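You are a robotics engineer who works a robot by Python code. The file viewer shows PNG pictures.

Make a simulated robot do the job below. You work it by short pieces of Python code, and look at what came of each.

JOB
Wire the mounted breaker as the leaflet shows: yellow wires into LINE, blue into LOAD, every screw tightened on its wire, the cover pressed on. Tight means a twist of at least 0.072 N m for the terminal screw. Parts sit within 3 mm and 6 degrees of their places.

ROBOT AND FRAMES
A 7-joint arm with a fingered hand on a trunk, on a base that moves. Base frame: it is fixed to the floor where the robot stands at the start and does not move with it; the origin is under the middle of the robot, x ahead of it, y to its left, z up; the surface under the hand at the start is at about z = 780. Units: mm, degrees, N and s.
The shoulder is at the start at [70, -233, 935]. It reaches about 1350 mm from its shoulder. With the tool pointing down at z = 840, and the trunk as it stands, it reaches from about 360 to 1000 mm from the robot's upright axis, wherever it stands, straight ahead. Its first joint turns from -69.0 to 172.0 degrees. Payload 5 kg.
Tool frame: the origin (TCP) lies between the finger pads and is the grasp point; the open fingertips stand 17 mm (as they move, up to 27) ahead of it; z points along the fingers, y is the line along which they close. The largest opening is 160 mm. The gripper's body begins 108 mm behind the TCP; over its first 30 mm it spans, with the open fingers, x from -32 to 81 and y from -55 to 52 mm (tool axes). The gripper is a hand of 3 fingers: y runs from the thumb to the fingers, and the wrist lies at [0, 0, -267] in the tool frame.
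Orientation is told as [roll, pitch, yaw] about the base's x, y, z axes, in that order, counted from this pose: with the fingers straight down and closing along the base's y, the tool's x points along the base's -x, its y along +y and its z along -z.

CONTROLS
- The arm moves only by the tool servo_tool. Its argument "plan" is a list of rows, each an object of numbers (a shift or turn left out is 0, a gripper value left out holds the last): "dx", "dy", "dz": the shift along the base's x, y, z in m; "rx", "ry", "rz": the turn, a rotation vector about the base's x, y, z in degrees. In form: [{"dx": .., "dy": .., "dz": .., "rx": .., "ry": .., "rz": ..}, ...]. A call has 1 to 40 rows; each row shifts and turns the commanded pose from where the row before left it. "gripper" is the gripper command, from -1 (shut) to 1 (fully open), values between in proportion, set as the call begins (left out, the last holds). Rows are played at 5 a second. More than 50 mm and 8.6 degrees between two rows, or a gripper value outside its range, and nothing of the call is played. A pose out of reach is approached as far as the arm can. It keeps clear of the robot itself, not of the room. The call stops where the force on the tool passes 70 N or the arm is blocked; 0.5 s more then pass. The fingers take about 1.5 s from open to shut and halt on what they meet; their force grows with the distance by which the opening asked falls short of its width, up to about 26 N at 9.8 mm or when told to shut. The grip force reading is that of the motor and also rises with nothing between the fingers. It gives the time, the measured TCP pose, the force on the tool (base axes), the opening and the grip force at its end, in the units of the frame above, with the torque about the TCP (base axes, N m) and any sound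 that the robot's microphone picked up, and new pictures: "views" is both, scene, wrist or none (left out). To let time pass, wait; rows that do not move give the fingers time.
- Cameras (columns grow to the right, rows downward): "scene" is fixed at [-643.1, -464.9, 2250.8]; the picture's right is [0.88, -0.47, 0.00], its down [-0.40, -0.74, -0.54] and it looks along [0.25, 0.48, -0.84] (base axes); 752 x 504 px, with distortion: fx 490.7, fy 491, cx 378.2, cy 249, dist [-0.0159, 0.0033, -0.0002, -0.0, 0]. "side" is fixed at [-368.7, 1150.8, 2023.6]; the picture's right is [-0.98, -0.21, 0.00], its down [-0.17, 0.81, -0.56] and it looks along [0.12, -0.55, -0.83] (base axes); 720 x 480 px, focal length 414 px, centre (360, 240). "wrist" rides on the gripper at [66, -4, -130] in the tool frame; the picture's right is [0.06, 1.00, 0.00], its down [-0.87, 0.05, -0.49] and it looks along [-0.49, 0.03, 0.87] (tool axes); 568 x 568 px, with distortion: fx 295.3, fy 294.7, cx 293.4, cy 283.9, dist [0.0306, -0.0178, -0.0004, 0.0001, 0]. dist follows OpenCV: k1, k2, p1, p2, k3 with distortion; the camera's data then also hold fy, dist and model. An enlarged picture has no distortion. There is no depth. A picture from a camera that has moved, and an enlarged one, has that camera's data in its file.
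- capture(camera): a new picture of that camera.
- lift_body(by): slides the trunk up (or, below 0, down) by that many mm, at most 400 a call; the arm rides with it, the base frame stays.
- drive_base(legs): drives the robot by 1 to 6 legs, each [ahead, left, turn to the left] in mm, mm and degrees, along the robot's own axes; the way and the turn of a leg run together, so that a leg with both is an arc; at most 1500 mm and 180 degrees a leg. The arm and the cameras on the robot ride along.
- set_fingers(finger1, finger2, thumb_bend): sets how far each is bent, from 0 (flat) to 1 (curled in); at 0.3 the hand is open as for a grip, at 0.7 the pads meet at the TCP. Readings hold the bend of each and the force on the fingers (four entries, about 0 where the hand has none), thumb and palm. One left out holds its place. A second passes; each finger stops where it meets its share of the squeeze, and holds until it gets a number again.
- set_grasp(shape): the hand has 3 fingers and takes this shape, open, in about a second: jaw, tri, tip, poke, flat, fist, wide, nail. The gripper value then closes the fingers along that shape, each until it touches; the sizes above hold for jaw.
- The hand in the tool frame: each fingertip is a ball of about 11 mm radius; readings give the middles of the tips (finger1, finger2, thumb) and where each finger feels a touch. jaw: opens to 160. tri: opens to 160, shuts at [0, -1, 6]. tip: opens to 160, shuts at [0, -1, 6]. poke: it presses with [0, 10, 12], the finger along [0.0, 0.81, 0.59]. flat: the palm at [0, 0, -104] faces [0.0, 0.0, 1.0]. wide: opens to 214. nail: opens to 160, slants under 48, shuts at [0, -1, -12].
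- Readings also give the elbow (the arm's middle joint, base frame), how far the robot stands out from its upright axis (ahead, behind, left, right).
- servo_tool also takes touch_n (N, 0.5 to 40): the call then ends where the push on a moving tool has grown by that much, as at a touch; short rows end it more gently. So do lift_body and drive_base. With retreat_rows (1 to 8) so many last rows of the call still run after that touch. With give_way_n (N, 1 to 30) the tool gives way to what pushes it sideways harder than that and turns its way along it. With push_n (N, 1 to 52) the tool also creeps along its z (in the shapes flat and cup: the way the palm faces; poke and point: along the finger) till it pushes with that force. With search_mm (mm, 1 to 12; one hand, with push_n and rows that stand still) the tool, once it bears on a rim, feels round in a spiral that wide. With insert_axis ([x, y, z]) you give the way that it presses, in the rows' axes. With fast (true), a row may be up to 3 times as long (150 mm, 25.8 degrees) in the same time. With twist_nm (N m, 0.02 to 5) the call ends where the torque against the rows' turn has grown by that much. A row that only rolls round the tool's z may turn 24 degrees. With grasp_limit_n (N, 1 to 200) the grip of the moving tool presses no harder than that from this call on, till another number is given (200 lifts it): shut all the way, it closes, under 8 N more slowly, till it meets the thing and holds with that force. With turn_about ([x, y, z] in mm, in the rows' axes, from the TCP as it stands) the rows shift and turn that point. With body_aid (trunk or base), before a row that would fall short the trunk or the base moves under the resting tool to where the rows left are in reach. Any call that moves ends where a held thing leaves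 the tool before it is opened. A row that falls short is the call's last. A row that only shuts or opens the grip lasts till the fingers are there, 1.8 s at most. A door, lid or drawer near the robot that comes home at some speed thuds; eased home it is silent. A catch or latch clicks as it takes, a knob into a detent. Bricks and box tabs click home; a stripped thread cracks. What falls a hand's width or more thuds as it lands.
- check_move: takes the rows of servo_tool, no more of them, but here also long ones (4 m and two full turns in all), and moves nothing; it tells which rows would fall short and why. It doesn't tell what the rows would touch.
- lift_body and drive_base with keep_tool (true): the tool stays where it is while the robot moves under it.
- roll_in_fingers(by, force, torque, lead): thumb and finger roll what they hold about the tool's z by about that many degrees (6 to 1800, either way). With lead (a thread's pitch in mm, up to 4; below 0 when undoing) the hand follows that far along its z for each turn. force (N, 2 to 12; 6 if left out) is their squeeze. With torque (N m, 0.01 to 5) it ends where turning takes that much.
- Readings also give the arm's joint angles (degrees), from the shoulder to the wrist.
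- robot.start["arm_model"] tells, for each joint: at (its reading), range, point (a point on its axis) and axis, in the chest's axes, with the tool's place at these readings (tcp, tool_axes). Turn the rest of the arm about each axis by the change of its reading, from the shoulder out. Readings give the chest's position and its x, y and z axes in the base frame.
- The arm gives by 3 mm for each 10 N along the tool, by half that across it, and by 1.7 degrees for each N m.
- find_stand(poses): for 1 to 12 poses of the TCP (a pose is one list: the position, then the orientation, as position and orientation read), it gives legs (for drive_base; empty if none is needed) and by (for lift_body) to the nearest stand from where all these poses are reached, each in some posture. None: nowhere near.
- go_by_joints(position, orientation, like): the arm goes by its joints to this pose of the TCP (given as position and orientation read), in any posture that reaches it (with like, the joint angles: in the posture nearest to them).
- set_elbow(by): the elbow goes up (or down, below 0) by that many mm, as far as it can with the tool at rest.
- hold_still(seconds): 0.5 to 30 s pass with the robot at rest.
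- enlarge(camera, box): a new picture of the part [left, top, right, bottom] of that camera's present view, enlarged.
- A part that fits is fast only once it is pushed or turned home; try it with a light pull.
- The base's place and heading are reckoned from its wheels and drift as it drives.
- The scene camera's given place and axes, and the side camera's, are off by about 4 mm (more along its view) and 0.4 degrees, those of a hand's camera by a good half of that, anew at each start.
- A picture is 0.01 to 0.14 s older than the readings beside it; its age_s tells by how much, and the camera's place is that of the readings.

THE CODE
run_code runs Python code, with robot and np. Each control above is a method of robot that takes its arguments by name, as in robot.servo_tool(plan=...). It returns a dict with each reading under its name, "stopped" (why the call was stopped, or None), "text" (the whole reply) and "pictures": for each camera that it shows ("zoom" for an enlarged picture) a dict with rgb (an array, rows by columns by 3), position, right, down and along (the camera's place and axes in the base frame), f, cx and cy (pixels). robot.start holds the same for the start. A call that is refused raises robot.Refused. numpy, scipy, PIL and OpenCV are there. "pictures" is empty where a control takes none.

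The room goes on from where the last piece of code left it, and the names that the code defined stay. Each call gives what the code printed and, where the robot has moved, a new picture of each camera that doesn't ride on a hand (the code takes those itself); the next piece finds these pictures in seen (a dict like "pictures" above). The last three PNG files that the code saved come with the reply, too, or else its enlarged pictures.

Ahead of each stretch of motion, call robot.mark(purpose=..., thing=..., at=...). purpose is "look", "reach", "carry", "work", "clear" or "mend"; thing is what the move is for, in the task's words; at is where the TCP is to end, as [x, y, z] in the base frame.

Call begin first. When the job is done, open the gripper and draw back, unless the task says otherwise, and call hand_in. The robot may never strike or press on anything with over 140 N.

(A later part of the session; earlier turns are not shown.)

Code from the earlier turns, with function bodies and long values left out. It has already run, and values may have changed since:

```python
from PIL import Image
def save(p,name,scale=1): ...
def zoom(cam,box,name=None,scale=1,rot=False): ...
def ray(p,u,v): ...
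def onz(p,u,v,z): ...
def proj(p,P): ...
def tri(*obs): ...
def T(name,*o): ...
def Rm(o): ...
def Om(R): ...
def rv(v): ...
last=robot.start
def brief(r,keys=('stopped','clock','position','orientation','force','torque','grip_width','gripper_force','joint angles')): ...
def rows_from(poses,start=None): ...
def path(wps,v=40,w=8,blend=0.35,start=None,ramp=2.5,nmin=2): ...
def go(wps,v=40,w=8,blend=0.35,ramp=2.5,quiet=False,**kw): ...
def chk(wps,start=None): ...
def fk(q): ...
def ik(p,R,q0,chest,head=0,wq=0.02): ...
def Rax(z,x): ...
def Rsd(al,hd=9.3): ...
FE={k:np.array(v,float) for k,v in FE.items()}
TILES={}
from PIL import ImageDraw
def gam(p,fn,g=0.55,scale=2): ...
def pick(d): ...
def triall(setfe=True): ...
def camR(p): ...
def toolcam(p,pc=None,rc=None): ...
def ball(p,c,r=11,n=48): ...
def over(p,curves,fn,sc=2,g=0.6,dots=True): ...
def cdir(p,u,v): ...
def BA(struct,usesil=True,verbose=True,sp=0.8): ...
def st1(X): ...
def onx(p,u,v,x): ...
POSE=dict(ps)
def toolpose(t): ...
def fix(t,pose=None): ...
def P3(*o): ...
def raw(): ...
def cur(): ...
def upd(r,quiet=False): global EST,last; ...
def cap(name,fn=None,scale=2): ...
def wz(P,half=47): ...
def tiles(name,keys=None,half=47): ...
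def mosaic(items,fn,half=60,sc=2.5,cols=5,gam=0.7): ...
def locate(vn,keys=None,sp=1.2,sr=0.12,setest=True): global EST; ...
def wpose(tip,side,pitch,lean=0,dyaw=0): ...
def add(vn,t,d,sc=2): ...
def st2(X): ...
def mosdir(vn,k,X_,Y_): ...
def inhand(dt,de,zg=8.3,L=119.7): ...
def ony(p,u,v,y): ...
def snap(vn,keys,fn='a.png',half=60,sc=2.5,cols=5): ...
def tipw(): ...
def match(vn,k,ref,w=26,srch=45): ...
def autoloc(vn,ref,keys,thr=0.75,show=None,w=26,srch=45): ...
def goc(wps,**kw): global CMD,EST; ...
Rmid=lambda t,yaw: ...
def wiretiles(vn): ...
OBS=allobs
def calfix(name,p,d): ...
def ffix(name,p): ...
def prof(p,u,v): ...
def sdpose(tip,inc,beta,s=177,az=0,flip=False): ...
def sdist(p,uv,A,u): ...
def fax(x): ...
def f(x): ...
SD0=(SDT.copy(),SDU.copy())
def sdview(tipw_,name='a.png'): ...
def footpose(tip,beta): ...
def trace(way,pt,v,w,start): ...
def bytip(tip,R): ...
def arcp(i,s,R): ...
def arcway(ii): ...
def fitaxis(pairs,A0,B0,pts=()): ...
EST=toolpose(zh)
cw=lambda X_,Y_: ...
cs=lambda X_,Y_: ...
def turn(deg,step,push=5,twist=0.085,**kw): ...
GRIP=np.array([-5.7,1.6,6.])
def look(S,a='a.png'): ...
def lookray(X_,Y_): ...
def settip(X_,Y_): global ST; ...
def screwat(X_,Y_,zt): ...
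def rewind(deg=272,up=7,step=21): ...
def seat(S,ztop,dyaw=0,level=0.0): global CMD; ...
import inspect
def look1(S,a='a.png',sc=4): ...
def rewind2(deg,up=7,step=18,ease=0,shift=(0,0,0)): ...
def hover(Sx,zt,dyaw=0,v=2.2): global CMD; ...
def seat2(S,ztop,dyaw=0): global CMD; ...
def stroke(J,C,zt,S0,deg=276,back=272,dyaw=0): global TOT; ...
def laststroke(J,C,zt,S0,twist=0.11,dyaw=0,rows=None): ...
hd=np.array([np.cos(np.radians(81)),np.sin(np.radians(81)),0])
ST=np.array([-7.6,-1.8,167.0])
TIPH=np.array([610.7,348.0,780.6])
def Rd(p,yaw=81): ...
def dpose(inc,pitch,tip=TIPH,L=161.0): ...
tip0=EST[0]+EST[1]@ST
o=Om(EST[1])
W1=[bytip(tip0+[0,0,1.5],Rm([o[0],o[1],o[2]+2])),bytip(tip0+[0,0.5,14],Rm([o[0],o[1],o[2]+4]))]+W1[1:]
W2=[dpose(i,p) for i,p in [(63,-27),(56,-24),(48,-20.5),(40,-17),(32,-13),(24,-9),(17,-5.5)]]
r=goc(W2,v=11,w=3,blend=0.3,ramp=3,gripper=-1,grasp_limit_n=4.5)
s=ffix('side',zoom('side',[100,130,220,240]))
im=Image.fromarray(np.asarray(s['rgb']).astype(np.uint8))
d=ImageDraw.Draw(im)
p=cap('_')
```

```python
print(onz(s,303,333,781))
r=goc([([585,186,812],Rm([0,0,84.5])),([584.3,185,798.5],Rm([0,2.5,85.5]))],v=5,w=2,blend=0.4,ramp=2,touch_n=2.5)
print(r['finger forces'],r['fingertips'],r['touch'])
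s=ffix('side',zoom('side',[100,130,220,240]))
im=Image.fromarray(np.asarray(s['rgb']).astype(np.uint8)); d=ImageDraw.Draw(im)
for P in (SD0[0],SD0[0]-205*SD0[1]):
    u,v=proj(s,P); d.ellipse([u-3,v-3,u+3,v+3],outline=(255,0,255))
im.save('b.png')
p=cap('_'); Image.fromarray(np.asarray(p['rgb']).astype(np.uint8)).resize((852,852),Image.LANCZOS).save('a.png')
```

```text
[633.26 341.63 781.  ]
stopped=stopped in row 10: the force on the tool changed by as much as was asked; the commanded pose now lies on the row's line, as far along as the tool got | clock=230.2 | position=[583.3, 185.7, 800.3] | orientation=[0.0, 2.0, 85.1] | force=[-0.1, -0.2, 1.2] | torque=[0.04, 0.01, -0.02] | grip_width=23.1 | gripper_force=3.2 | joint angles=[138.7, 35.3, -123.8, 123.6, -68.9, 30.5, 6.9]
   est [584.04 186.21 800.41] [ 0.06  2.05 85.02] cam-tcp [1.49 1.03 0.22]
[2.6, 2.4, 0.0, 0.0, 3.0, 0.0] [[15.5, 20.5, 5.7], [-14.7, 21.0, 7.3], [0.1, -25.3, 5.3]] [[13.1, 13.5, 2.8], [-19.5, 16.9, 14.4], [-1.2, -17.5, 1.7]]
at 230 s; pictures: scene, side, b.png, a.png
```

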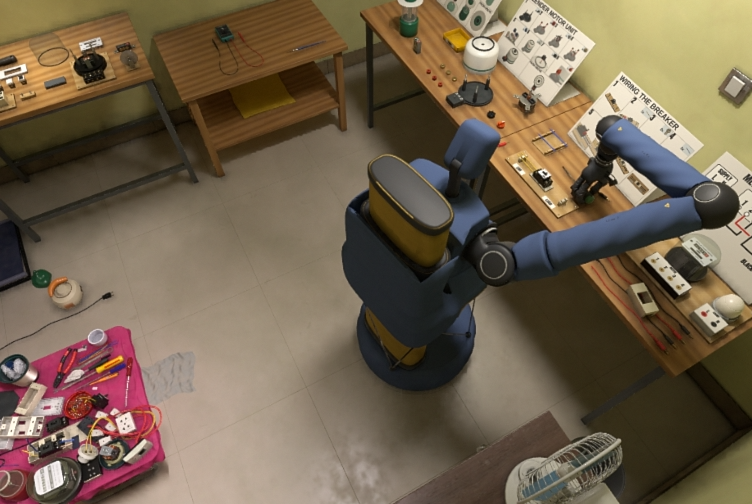

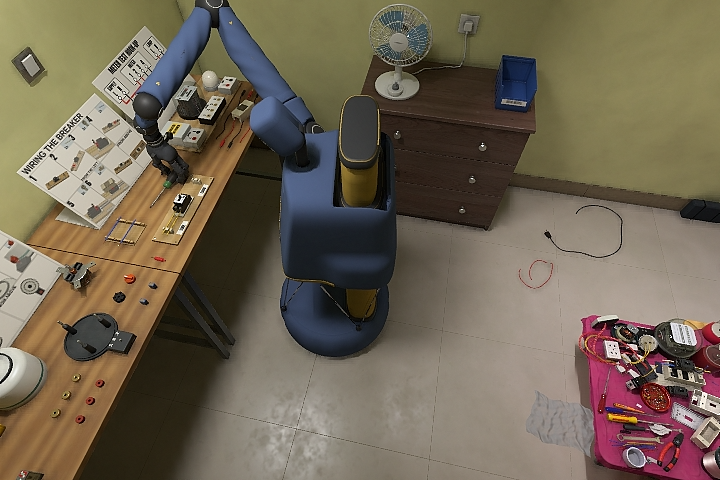

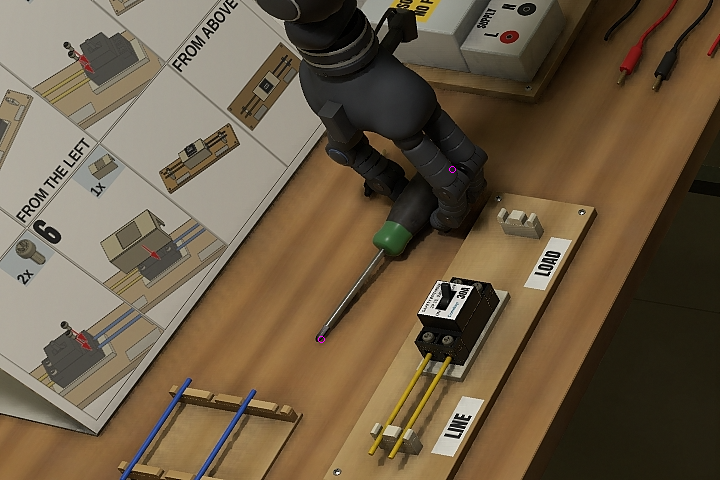

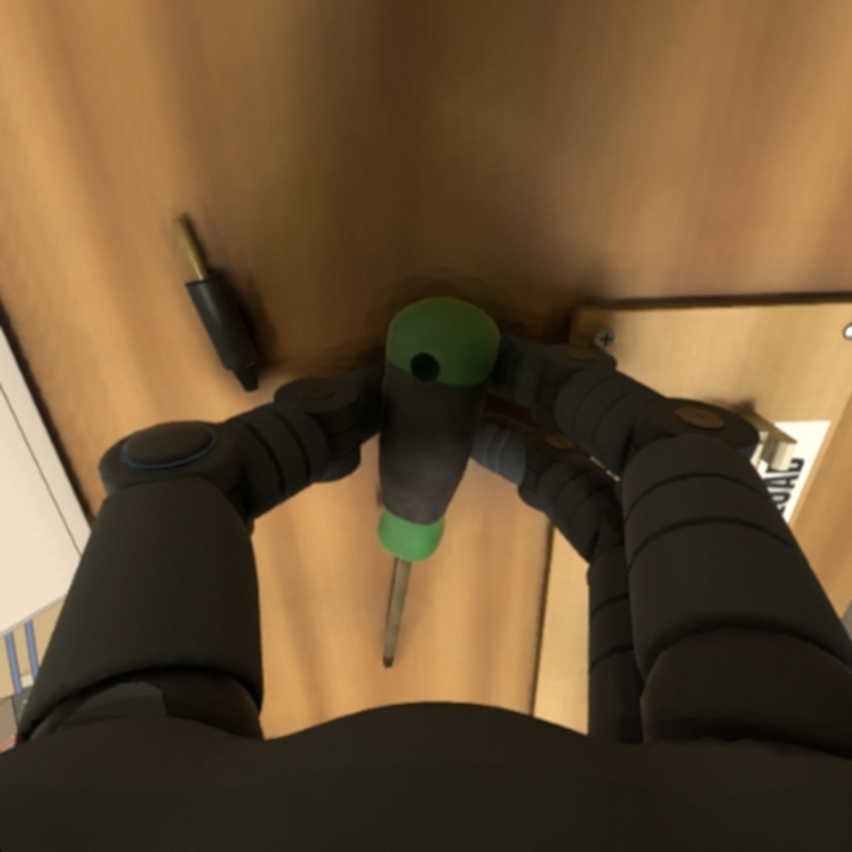

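```python
robot.mark(purpose='clear',thing='screwdriver',at=[585,200,862])
p0,R0c=EST
rows=[dict(dz=0.0012),dict(dz=0.0012),dict(dz=0.002)]+path([([584.5,188,836],R0c),([587,215,866],Rm([0,1,87]))],16,4,0.4,start=(p0+[0,0,4.4],R0c),ramp=2) if 'start' in inspect.signature(path).parameters else None
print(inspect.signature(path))
r=robot.servo_tool(plan=rows,gripper=-0.55); upd(r)
import collections
dd=collections.defaultdict(list)
for v,k in OBS: dd[v].append(k)
for v in dd: print(v, POSE[v][0].round(0) if v in POSE else None, Om(POSE[v][1]).round(0) if v in POSE else None, dd[v])
p=cap('_'); Image.fromarray(np.asarray(p['rgb']).astype(np.uint8)).resize((852,852),Image.LANCZOS).save('a.png')
```

```text
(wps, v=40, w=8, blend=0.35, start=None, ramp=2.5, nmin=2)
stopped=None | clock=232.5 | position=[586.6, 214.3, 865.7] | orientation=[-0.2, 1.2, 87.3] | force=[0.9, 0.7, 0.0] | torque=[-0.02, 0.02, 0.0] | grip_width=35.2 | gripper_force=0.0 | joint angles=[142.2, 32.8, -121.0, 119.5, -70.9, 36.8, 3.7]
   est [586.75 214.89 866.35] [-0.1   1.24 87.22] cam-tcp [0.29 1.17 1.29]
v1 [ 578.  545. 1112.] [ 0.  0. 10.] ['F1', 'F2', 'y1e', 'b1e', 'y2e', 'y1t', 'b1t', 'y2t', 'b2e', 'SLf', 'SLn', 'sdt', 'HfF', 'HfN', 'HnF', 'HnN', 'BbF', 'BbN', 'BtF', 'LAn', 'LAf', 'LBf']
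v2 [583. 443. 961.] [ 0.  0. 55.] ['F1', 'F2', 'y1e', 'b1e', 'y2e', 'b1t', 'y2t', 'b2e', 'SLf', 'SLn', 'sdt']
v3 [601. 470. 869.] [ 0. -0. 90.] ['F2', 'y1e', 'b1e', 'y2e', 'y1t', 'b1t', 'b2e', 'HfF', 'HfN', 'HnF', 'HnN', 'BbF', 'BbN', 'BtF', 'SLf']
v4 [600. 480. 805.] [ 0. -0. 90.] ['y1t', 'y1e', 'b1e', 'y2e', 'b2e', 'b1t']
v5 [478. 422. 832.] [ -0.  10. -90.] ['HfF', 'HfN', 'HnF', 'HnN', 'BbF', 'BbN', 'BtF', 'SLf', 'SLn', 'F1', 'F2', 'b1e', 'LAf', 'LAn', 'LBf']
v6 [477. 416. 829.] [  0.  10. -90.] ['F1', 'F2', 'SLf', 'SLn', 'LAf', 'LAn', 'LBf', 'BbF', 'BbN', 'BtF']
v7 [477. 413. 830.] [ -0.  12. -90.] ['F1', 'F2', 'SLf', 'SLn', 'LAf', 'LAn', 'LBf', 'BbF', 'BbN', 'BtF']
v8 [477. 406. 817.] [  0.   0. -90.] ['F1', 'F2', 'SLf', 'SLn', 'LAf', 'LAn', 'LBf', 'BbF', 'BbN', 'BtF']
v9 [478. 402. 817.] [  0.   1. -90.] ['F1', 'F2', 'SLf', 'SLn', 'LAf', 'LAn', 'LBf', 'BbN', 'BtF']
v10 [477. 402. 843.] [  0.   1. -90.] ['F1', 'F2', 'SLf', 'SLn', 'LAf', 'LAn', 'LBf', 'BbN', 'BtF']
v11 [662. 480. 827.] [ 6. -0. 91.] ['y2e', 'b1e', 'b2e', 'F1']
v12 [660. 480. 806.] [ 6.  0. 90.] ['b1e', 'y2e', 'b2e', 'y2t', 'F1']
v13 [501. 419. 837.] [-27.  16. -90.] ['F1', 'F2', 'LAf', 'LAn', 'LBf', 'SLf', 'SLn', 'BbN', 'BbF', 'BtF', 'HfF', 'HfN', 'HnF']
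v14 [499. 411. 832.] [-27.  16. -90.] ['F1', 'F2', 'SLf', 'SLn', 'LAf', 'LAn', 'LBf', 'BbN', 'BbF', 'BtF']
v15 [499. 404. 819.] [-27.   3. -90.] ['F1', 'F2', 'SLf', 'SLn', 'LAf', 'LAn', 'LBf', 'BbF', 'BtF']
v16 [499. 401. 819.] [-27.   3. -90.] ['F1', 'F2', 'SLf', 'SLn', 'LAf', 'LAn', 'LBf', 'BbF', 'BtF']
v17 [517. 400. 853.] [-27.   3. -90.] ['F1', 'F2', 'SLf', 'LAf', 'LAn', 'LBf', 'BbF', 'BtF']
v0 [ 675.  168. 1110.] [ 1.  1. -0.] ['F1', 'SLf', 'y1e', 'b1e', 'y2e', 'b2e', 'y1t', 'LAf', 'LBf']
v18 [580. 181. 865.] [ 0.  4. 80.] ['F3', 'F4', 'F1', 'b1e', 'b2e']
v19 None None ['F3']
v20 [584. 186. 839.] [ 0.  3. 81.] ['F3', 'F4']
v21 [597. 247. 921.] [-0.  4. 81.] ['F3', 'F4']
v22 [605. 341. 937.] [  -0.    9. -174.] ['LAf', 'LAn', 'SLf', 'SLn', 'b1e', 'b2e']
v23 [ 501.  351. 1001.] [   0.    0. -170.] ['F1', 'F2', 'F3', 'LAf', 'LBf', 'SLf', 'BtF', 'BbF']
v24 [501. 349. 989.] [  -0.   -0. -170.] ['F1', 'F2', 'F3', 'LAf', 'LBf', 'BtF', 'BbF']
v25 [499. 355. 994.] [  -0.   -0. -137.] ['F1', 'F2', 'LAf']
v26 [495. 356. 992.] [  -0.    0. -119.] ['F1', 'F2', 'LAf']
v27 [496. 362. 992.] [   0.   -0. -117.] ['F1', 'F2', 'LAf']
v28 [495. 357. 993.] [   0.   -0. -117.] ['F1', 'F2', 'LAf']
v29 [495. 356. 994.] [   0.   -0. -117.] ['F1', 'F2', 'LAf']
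at 232 s; pictures: scene, side, a.png
```

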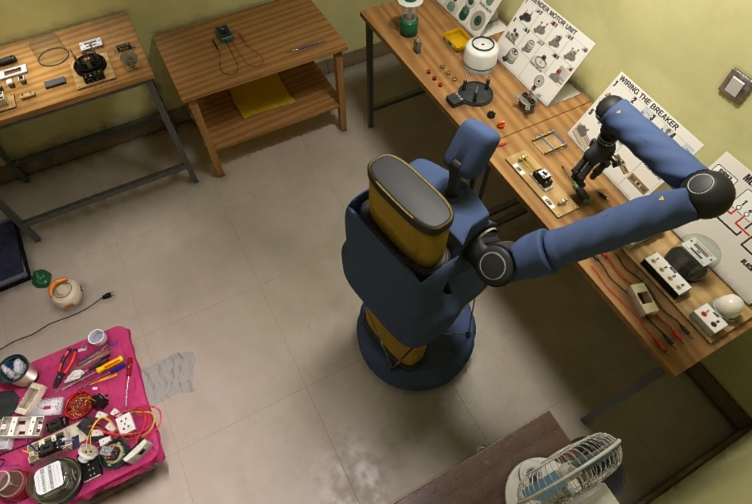

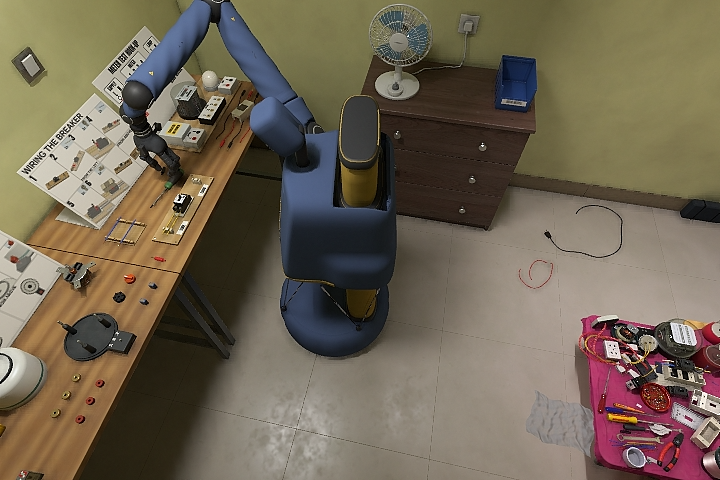

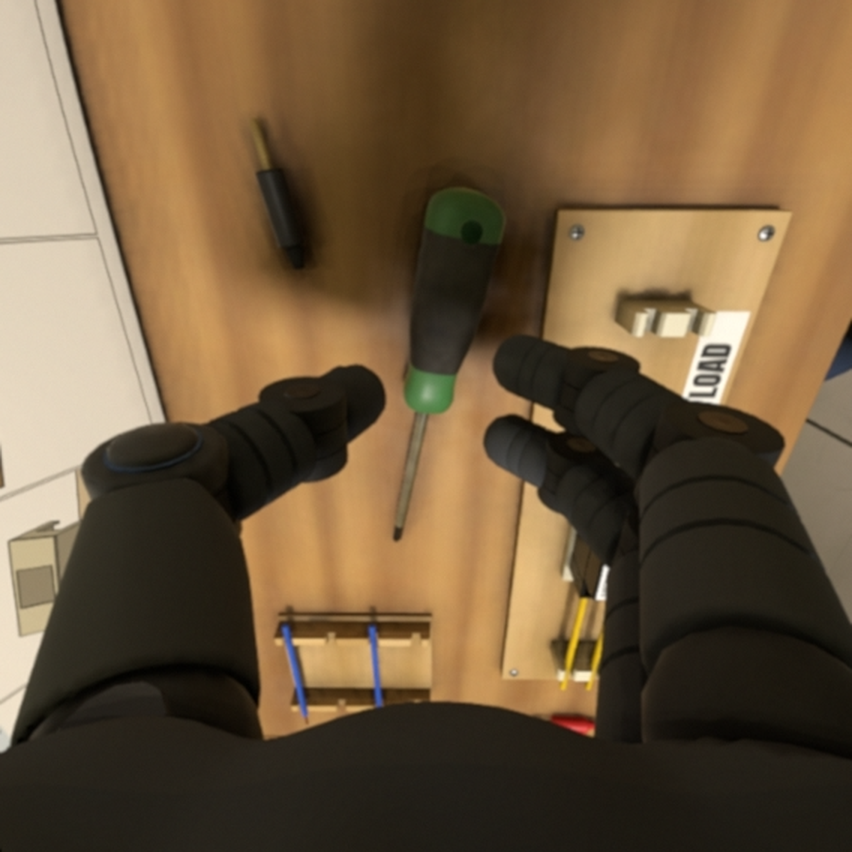

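```python
FE['CDn']=np.array([477.3,198.6,810.]);FE['CDf']=np.array([495.3,198.7,810.])
autoloc('v30',['v18','v20','v21'],['F3','F4','F1','b1e','b2e'],show='c.png')
tc=wz(np.array([486,198,810.]),40); q=fix(tc,EST); Image.fromarray((255*(np.asarray(tc['rgb'])/255.)**0.8).astype(np.uint8)).resize((852,852),Image.LANCZOS).save('b.png')
V30=dict(clip=tc,pose=EST)
ts=wz(np.array([598,250,792.]),140); V30['sd']=ts; Image.fromarray((255*(np.asarray(ts['rgb'])/255.)**0.7).astype(np.uint8)).resize((852,852),Image.LANCZOS).save('a.png')
```

```text
{'F3': 0.95, 'F4': 0.96, 'F1': 0.64, 'b1e': 0.89, 'b2e': 0.91}
v30 located [586.17 214.15 866.25] [-0.09  1.26 87.25] corr [-0.58 -0.74 -0.1  -0.02  0.01  0.03] rms 0.14
at 232 s; pictures: c.png, b.png, a.png
```

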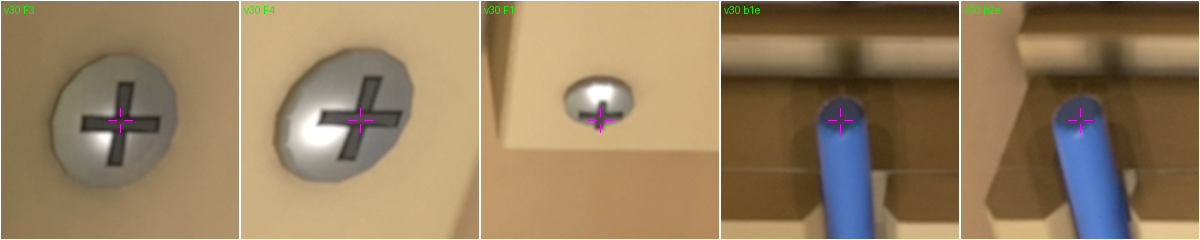

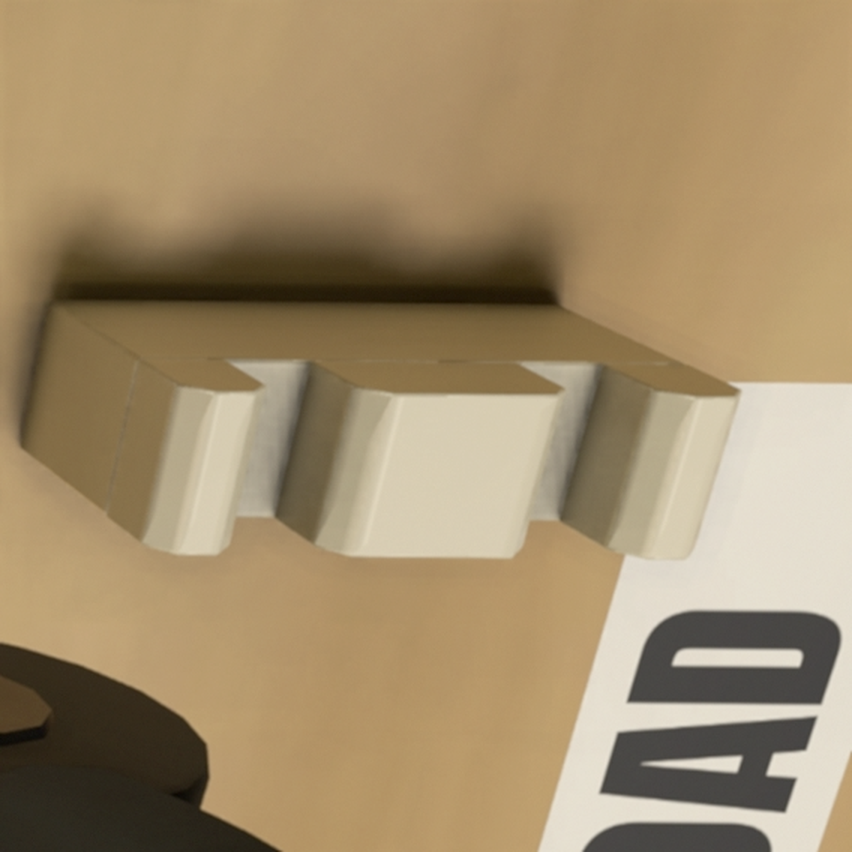

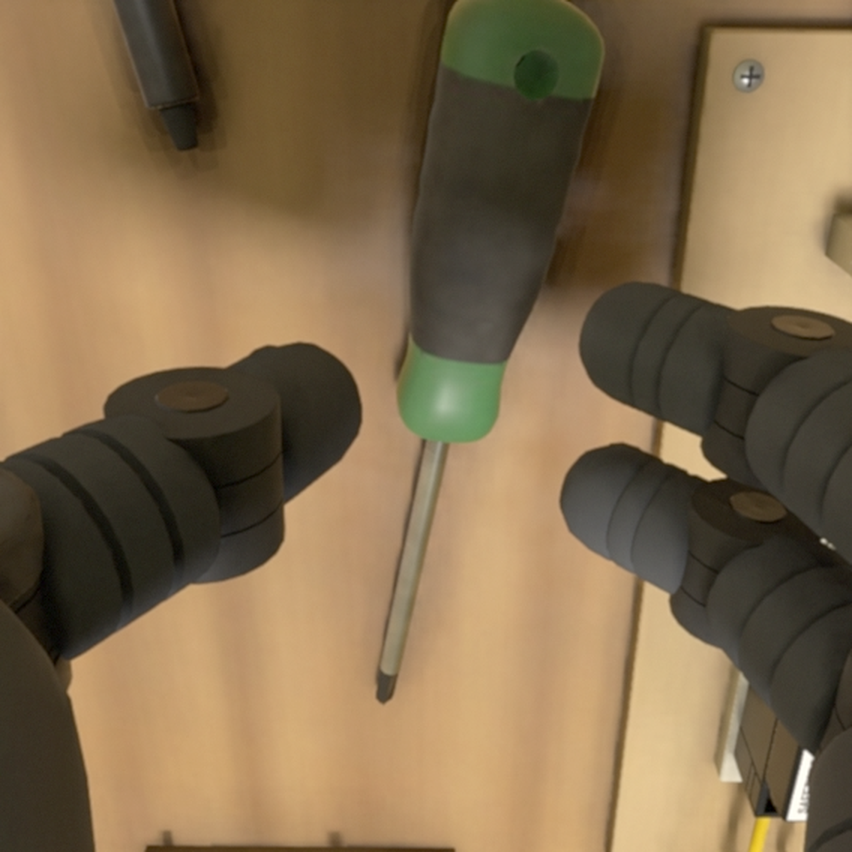

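```python
q=fix(V30['clip'],V30['pose']); k=568/852
def P_(x,y,z): return onz(q,(x+.5)*k-.5,(y+.5)*k-.5,z).round(1)
print('base',P_(52,303,790.5),P_(560,308,790.5),P_(22,445,790.5))
print('floor',P_(222,360,806.4),P_(312,361,806.4),P_(517,362,806.4),P_(603,363,806.4),P_(275,517,806.4),P_(560,519,806.4))
print('top',P_(398,394,813),P_(548,394,813),P_(365,555,813),P_(515,556,813))
q=fix(V30['sd'],V30['pose'])
print('driver tip',P_(384,701,785),'neck',P_(436,441,791),'mid',P_(503,170,796.5),'band',P_(520,85,797))
robot.mark(purpose='reach',thing='blue wire',at=[629,481,805])
WT=np.array([-57,-0.9,9.0]);WD=np.array([1.,0,0])
pg,Rg=wpose(FE['b1t'],-1,0,0,dyaw=-0.05); print(pg,Om(Rg))
r=go([([610,360,880],Rm([0,0.5,89])),(pg+[0,-14,50],Rg),(pg+[0,0,22],Rg)],v=38,w=8,blend=0.45,gripper=-0.9); CMD=(pg+[0,0,22],Rg)
autoloc('v31',['v3','v11','v4','v12'],['b1e','b2e','b1t','F1','F2'],show='c.png')
p=cap('_'); Image.fromarray(np.asarray(p['rgb']).astype(np.uint8)).save('a.png')
```

```text
base [502.7 193.8 790.5] [469.1 193.6 790.5] [502.8 203.2 790.5]
floor [497.8 193.6 806.4] [492.3 193.6 806.4] [479.6 193.5 806.4] [474.3 193.4 806.4] [492.2 203.4 806.4] [474.2 203.2 806.4]
top [489.8 193.9 813. ] [480.9 193.8 813. ] [489.3 203.8 813. ] [480.1 203.7 813. ]
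driver tip [612.2 349.3 785. ] neck [595.  253.6 791. ] mid [579.7 183.9 796.5] band [576.7 166.5 797. ]
[629.26 480.68 805.61] [ 0.    0.   90.31]
stopped=None | clock=234.8 | position=[629.8, 482.2, 828.7] | orientation=[-0.2, -0.2, 90.1] | force=[0.0, 0.0, 0.8] | torque=[-0.02, 0.01, 0.0] | grip_width=8.2 | gripper_force=0.0 | joint angles=[131.2, 8.3, -115.7, 98.1, -65.2, 37.1, 9.0]
   est [629.64 482.53 828.87] [-0.11 -0.12 90.24] cam-tcp [-0.33  0.66  0.33]
{'b1e': 0.84, 'b2e': 0.98, 'b1t': 0.98, 'F1': 0.96}
v31 located [629.05 481.73 828.26] [-0.13 -0.16 90.15] corr [-0.59 -0.8  -0.61  0.04 -0.02 -0.09] rms 0.12
at 235 s; pictures: scene, side, c.png, a.png
```

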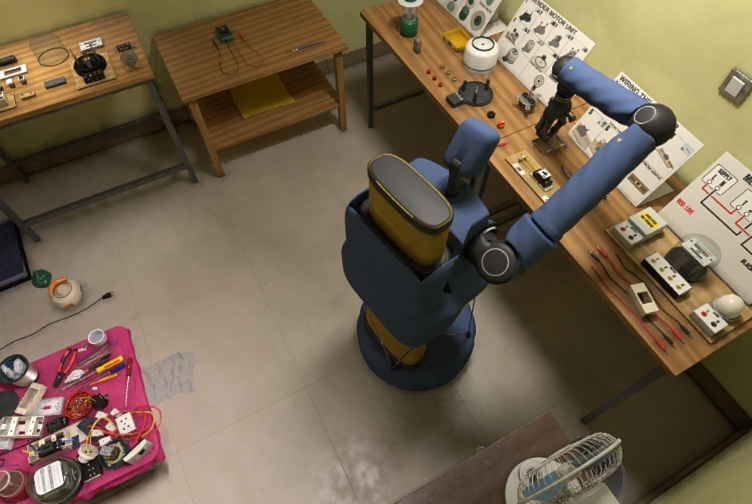

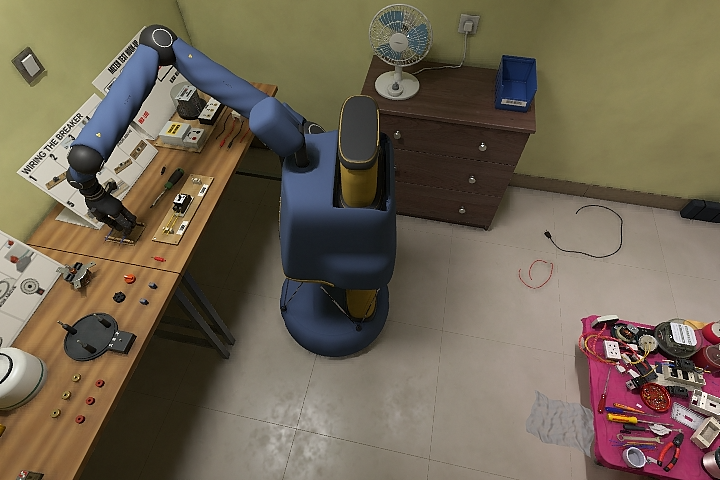

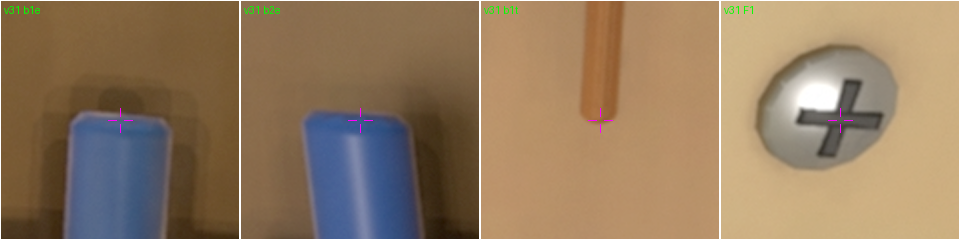

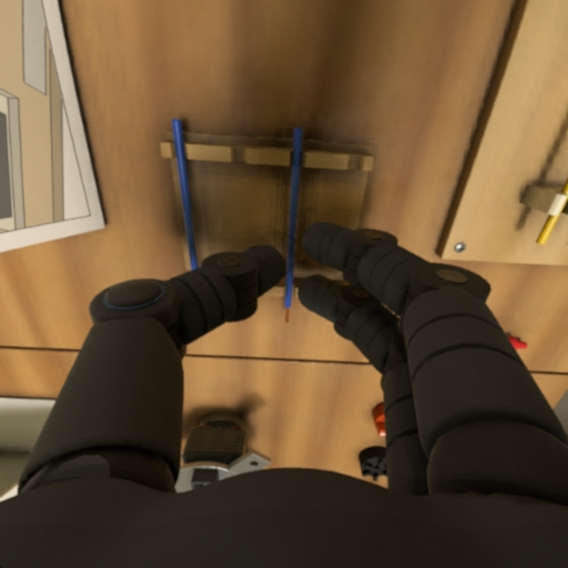

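```python
FE['CDn']=np.array([476.9,198.5,808.4]);FE['CDf']=np.array([495.0,198.5,808.4])
r=go([(pg,Rg)],v=9,w=3,ramp=1.5); CMD=(pg,Rg)
autoloc('v32',['v4','v31','v12'],['b1e','b2e','b1t','F1'])
d_=EST[0]-pg; print('off',d_)
if abs(d_[0])<1.6 and abs(d_[2])<1.6:
    E0=EST; r=robot.servo_tool(plan=[{}],gripper=-1,grasp_limit_n=8); upd(r); print(r['finger forces'],r['fingertips'],r['touch'])
    autoloc('v33',['v32'],['b2e','F1','b1e','b1t'],show='c.png')
```

```text
stopped=None | clock=236.1 | position=[630.0, 481.3, 803.9] | orientation=[0.1, 0.0, 90.5] | force=[-0.5, -0.4, 0.1] | torque=[-0.02, 0.02, 0.03] | grip_width=8.2 | gripper_force=0.0 | joint angles=[129.5, 8.3, -116.1, 98.7, -64.6, 35.5, 9.2]
   est [630.54 481.75 804.32] [ 0.17  0.07 90.46] cam-tcp [1.08 0.91 0.84]
{'b1e': 0.93, 'b2e': 0.99, 'b1t': 1.0, 'F1': 0.99}
v32 located [630.3  480.93 804.29] [ 0.15  0.04 90.42] corr [-0.24 -0.83 -0.03  0.03 -0.02 -0.04] rms 0.1
off [ 1.04  0.24 -1.32]
stopped=None | clock=237.0 | position=[629.6, 481.1, 803.9] | orientation=[0.1, 0.0, 90.6] | force=[-2.0, -0.7, -0.1] | torque=[-0.01, 0.03, 0.0] | grip_width=1.6 | gripper_force=8.0 | joint angles=[129.5, 8.3, -116.1, 98.7, -64.6, 35.5, 9.2]
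   est [630.14 481.55 804.37] [ 0.2   0.07 90.49] cam-tcp [1.08 0.9  0.94]
[2.9, 3.5, 0.1, 0.0, 3.8, 0.0] [[14.6, 10.4, 5.8], [-15.5, 10.8, 7.5], [0.1, -11.2, 4.4]] [[14.8, 1.6, 8.0], [-15.7, 1.9, 9.0], [0.6, -2.0, 6.9]]
{'b2e': 1.0, 'F1': 1.0, 'b1e': 0.99, 'b1t': 1.0}
v33 located [629.9  480.72 804.34] [ 0.18  0.04 90.45] corr [-0.24 -0.83 -0.03  0.03 -0.02 -0.04] rms 0.1
at 237 s; pictures: scene, side, c.png
```

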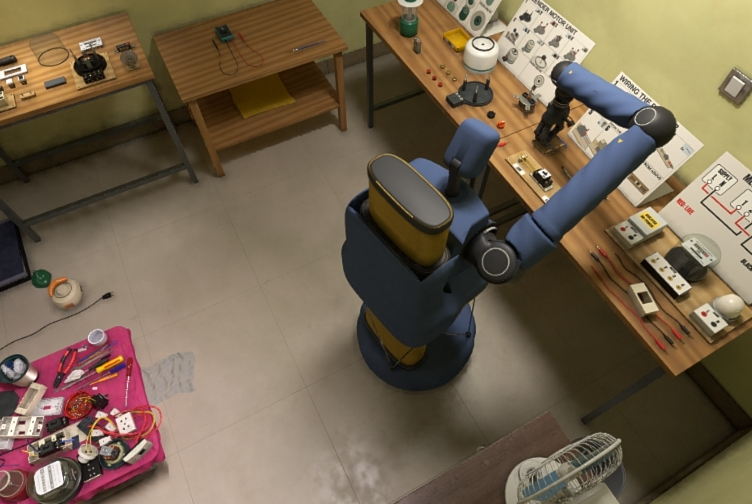

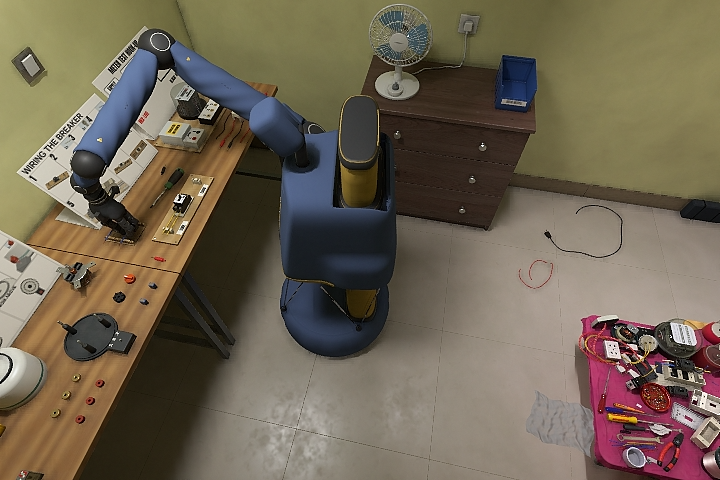

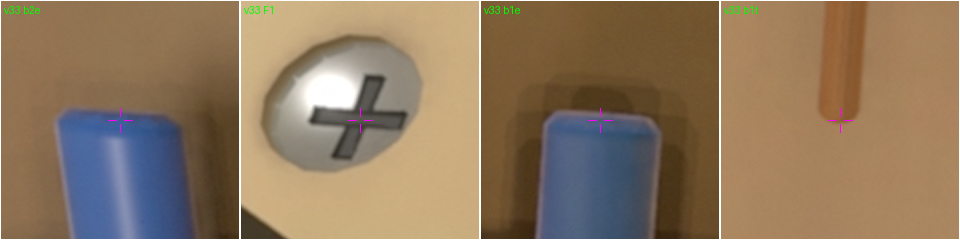

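```python
P,R=EST; WT=R.T@(FE['b1t']-P); WD=R.T@(FE['b1e']-FE['b1t']); WD/=np.linalg.norm(WD); print(WT,WD)
FE['Dn']=np.array([476.75,283.3,808.9]);FE['Df']=np.array([494.75,283.4,808.9])
ph,Rh=wpose(FE['Dn']+[0,-9.5,5.5],-1,12.6,0); print(ph,Om(Rh))
robot.mark(purpose='carry',thing='blue wire',at=[477,239,816])
wps=[(P+[0,0,45],R),([590,310,885],Rm([0,5,90.3])),(ph+[10,-4,32],Rh),(ph,Rh)]
r=go(wps,v=30,w=6,blend=0.45,ramp=3); CMD=(ph,Rh)
autoloc('v34',['v30','v18','v20'],['F3','F4'],show='b.png')
p=cap('_'); Image.fromarray(np.asarray(p['rgb']).astype(np.uint8)).save('a.png')
t=wz(np.array([485.5,283.4,812.]),47); V34=t
Image.fromarray((255*(np.asarray(t['rgb'])/255.)**0.55).astype(np.uint8)).resize((1136,1136),Image.LANCZOS).save('c.png')
```

```text
[-56.97  -0.42   7.69] [1. 0. 0.]
[476.76 219.93 834.47] [ 0.02 12.75 90.45]
stopped=None | clock=240.6 | position=[475.6, 220.6, 833.2] | orientation=[-0.1, 12.9, 90.7] | force=[-0.6, 0.2, -0.2] | torque=[0.03, -0.03, 0.0] | grip_width=0.8 | gripper_force=8.2 | joint angles=[145.4, 23.9, -119.9, 131.3, -68.8, 39.1, 15.7]
   est [475.48 220.94 833.49] [-0.04 13.02 90.7 ] cam-tcp [-0.24  0.68  0.57]
{'F3': 0.69, 'F4': 0.82}
at 241 s; pictures: scene, side, b.png, a.png, c.png
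```

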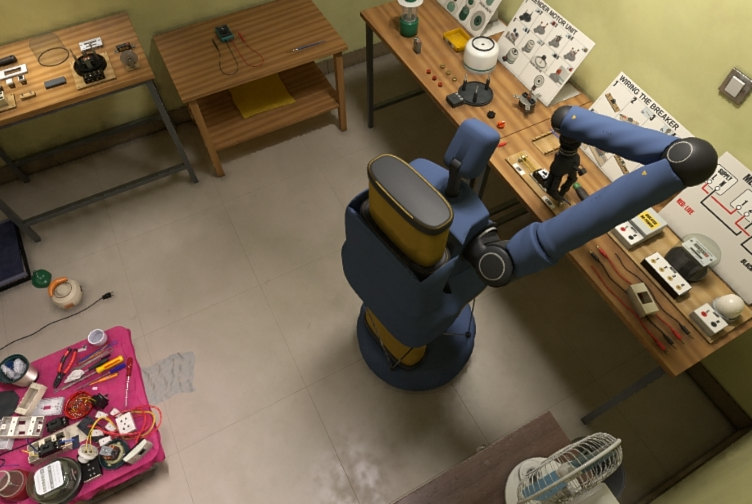

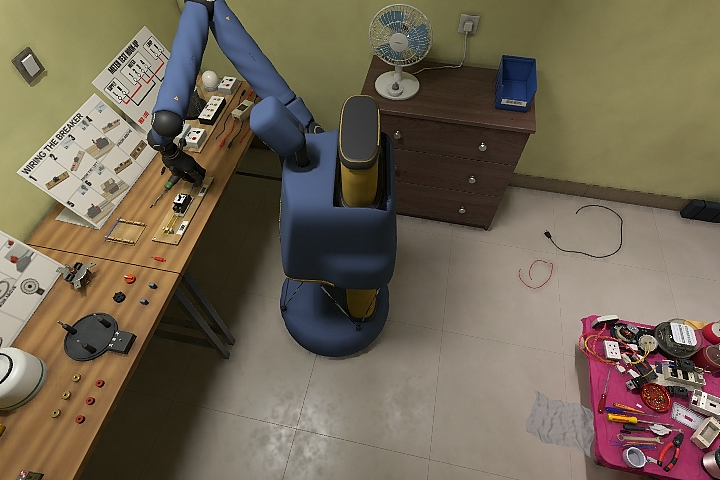

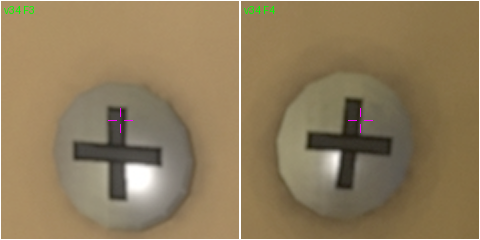

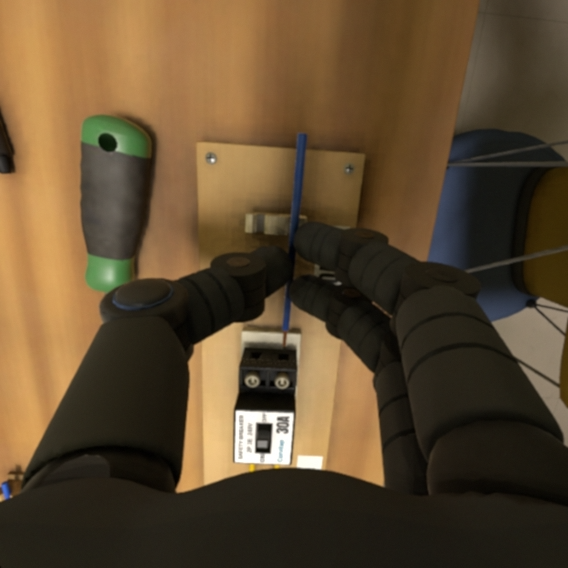

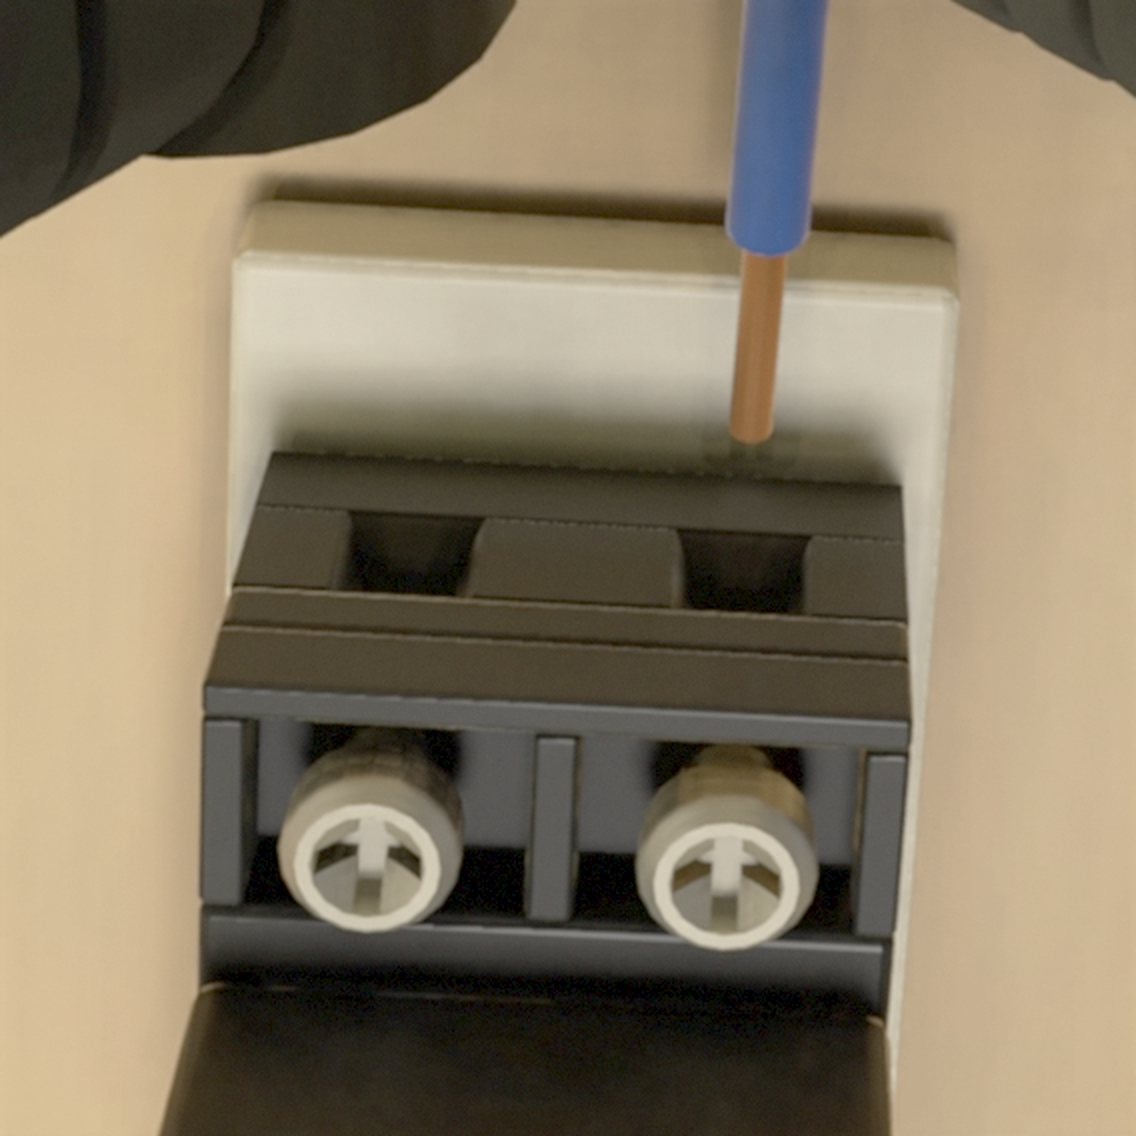

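```python
pick({('v34','F3'):(117,153),('v34','F4'):(349,143)})
locate('v34')
for k in ['LAf','LAn','LBf']:
    TILES['v34'][k]=wz(FE[k])
mosaic([('v34',k) for k in ['F3','F4','LAf','LAn','LBf']],'b.png',half=60,sc=2)
q=fix(V34,EST)
def P2(x,y,z): return onz(q,(x+.5)/2-.5,(y+.5)/2-.5,z).round(2)
print('bottom',P2(273,453,797.5),P2(901,487,797.5)); print('top',P2(206,686,822),P2(910,720,822))
print('mouth b',P2(349,512,805),P2(486,519,805),P2(676,529,805),P2(810,536,805))
print('mouth t',P2(335,594,812.9),P2(468,597,812.9),P2(682,608,812.9),P2(803,614,812.9))
print('screws',P2(367,866,825.7),P2(725,885,825.7)); print('plate',P2(238,256,797.5),P2(955,293,797.5))
wiretiles('v34')
```

```text
v34 located [475.28 219.73 833.96] [-0.05 13.03 90.61] corr [-0.21 -1.2   0.47 -0.01 -0.01 -0.09] rms 0.11
bottom [503.61 284.49 797.5 ] [467.71 284.31 797.5 ]
top [503.42 284.15 822.  ] [467.83 283.82 822.  ]
mouth b [498.37 283.65 805.  ] [490.85 283.59 805.  ] [480.38 283.53 805.  ] [472.98 283.48 805.  ]
mouth t [498.11 284.01 812.9 ] [491.09 283.73 812.9 ] [479.75 283.65 812.9 ] [473.32 283.6  812.9 ]
screws [494.62 291.53 825.7 ] [476.67 291.49 825.7 ]
plate [505.87 272.31 797.5 ] [465.59 271.92 797.5 ]
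at 241 s; pictures: b.png, c.png
```

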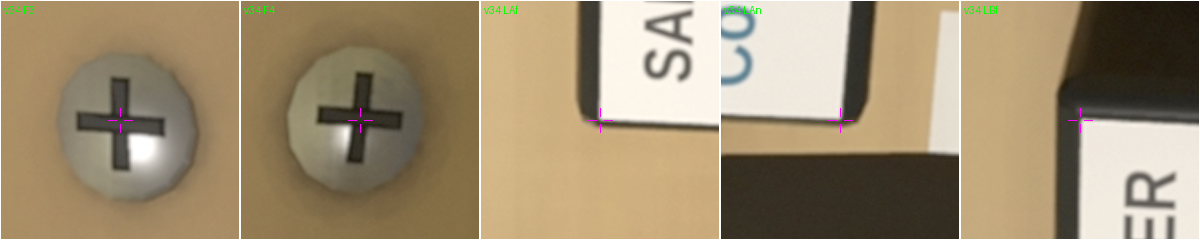

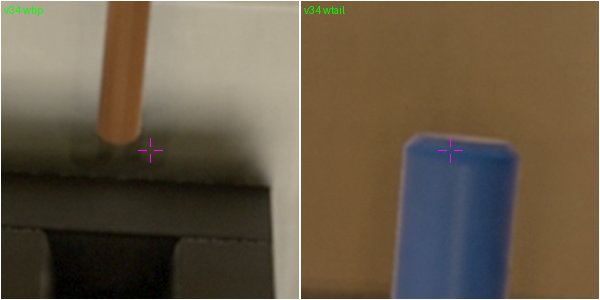

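```python
pick({('v34','LAf'):(600,121),('v34','LAn'):(843,119),('v34','LBf'):(1080,119)})
dt=mosdir('v34','wtip',119,134); de=mosdir('v34','wtail',461,145)
locate('v34'); q=fix(V34,EST)
new={'DbF':(273,453,797.5),'DbN':(901,487,797.5),'DtF':(206,686,822),'DtN':(910,720,822),'SDf':(367,866,825.7),'SDn':(725,885,825.7)}
for k,(x,y,z_) in new.items(): FE[k]=P2(x,y,z_); print(k,FE[k])
add('v34',V34,{k:v[:2] for k,v in new.items()})
print('mouth b',P2(349,512,805),P2(486,519,805),P2(676,529,805),P2(810,536,805))
WT,WD=inhand(dt,de,zg=8.0); print(WT,WD,tipw())
print(last['fingertips'],last['touch'],last['finger forces'])
```

```text
v34 located [475.3  219.76 833.97] [-0.04 13.04 90.6 ] corr [-0.19 -1.18  0.48 -0.02  0.   -0.1 ] rms 0.08
DbF [503.65 284.5  797.5 ]
DbN [467.74 284.34 797.5 ]
DtF [503.45 284.17 822.  ]
DtN [467.87 283.85 822.  ]
SDf [494.66 291.55 825.7 ]
SDn [476.7  291.52 825.7 ]
mouth b [498.4  283.67 805.  ] [490.88 283.61 805.  ] [480.41 283.55 805.  ] [473.01 283.5  805.  ]
tip [-56.73  -2.08   8.54] tail [62.94  0.13  7.4 ]
[-56.73  -2.08   8.54] [ 1.    0.02 -0.01] [476.82 273.12 812.85]
[[14.9, 10.1, 5.5], [-14.4, 10.1, 6.1], [0.1, -11.2, 4.4]] [[15.5, 2.0, 8.1], [-14.1, 0.5, 8.3], [-0.4, -1.7, 7.8]] [2.7, 3.0, 0.0, 0.0, 6.0, 0.0]
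at 241 s; pictures: none, as the robot has not moved
```

```python
FE['Dn']=np.array([476.7,283.6,808.9]);FE['Df']=np.array([494.65,283.65,808.9])
DK=['F3','F4','LAf','LAn','LBf','DbF','DbN','DtF','DtN','SDf','SDn']
Dn=FE['Dn']
CMD=EST
r=goc([wpose(Dn+[0,-6,1.2],-1,12.6),wpose(Dn+[0,-2,0.0],-1,12.4)],v=2.5,w=2,blend=0.4,ramp=1.5)
autoloc('v35','v34',DK)
print('tip',tipw())
def facepic(fn='a.png',C=None,sc=2):
    t=wz(np.array([485.5,283.4,812.]),47); q=fix(t,EST)
    im=Image.fromarray((255*(np.asarray(t['rgb'])/255.)**0.55).astype(np.uint8)).resize((852,852),Image.LANCZOS); d=ImageDraw.Draw(im)
    for P in [tipw(),EST[0]+EST[1]@(WT+13.5*WD)]:
        u,v=(proj(q,P)+.5)*1.5-.5; d.ellipse([u-2,v-2,u+2,v+2],fill=(255,0,255))
    im.save(fn); return t
t=facepic()
s=ffix('side',zoom('side',[150,150,230,215],'b.png',scale=1.2))
```

```text
stopped=None | clock=242.0 | position=[476.7, 227.9, 830.1] | orientation=[0.1, 11.4, 91.4] | force=[-0.1, -0.1, -0.3] | torque=[0.0, -0.01, 0.02] | grip_width=0.8 | gripper_force=8.4 | joint angles=[144.7, 24.5, -119.4, 131.0, -67.9, 38.4, 15.7]
   est [477.03 228.56 830.06] [ 0.28 11.44 91.18] cam-tcp [ 0.66  1.31 -0.08]
{'F3': 0.99, 'F4': 0.99, 'LAf': 1.0, 'LAn': 0.69, 'LBf': 1.0, 'DbF': 1.0, 'DbN': 1.0, 'DtF': 1.0, 'DtN': 0.99, 'SDf': 0.99, 'SDn': 0.99}
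v35 located [476.9  227.84 830.5 ] [ 0.24 11.44 91.16] corr [-0.13 -0.71  0.44 -0.01 -0.04 -0.01] rms 0.05
tip [477.84 281.78 810.87]
at 242 s; pictures: scene, side, a.png, b.png
```

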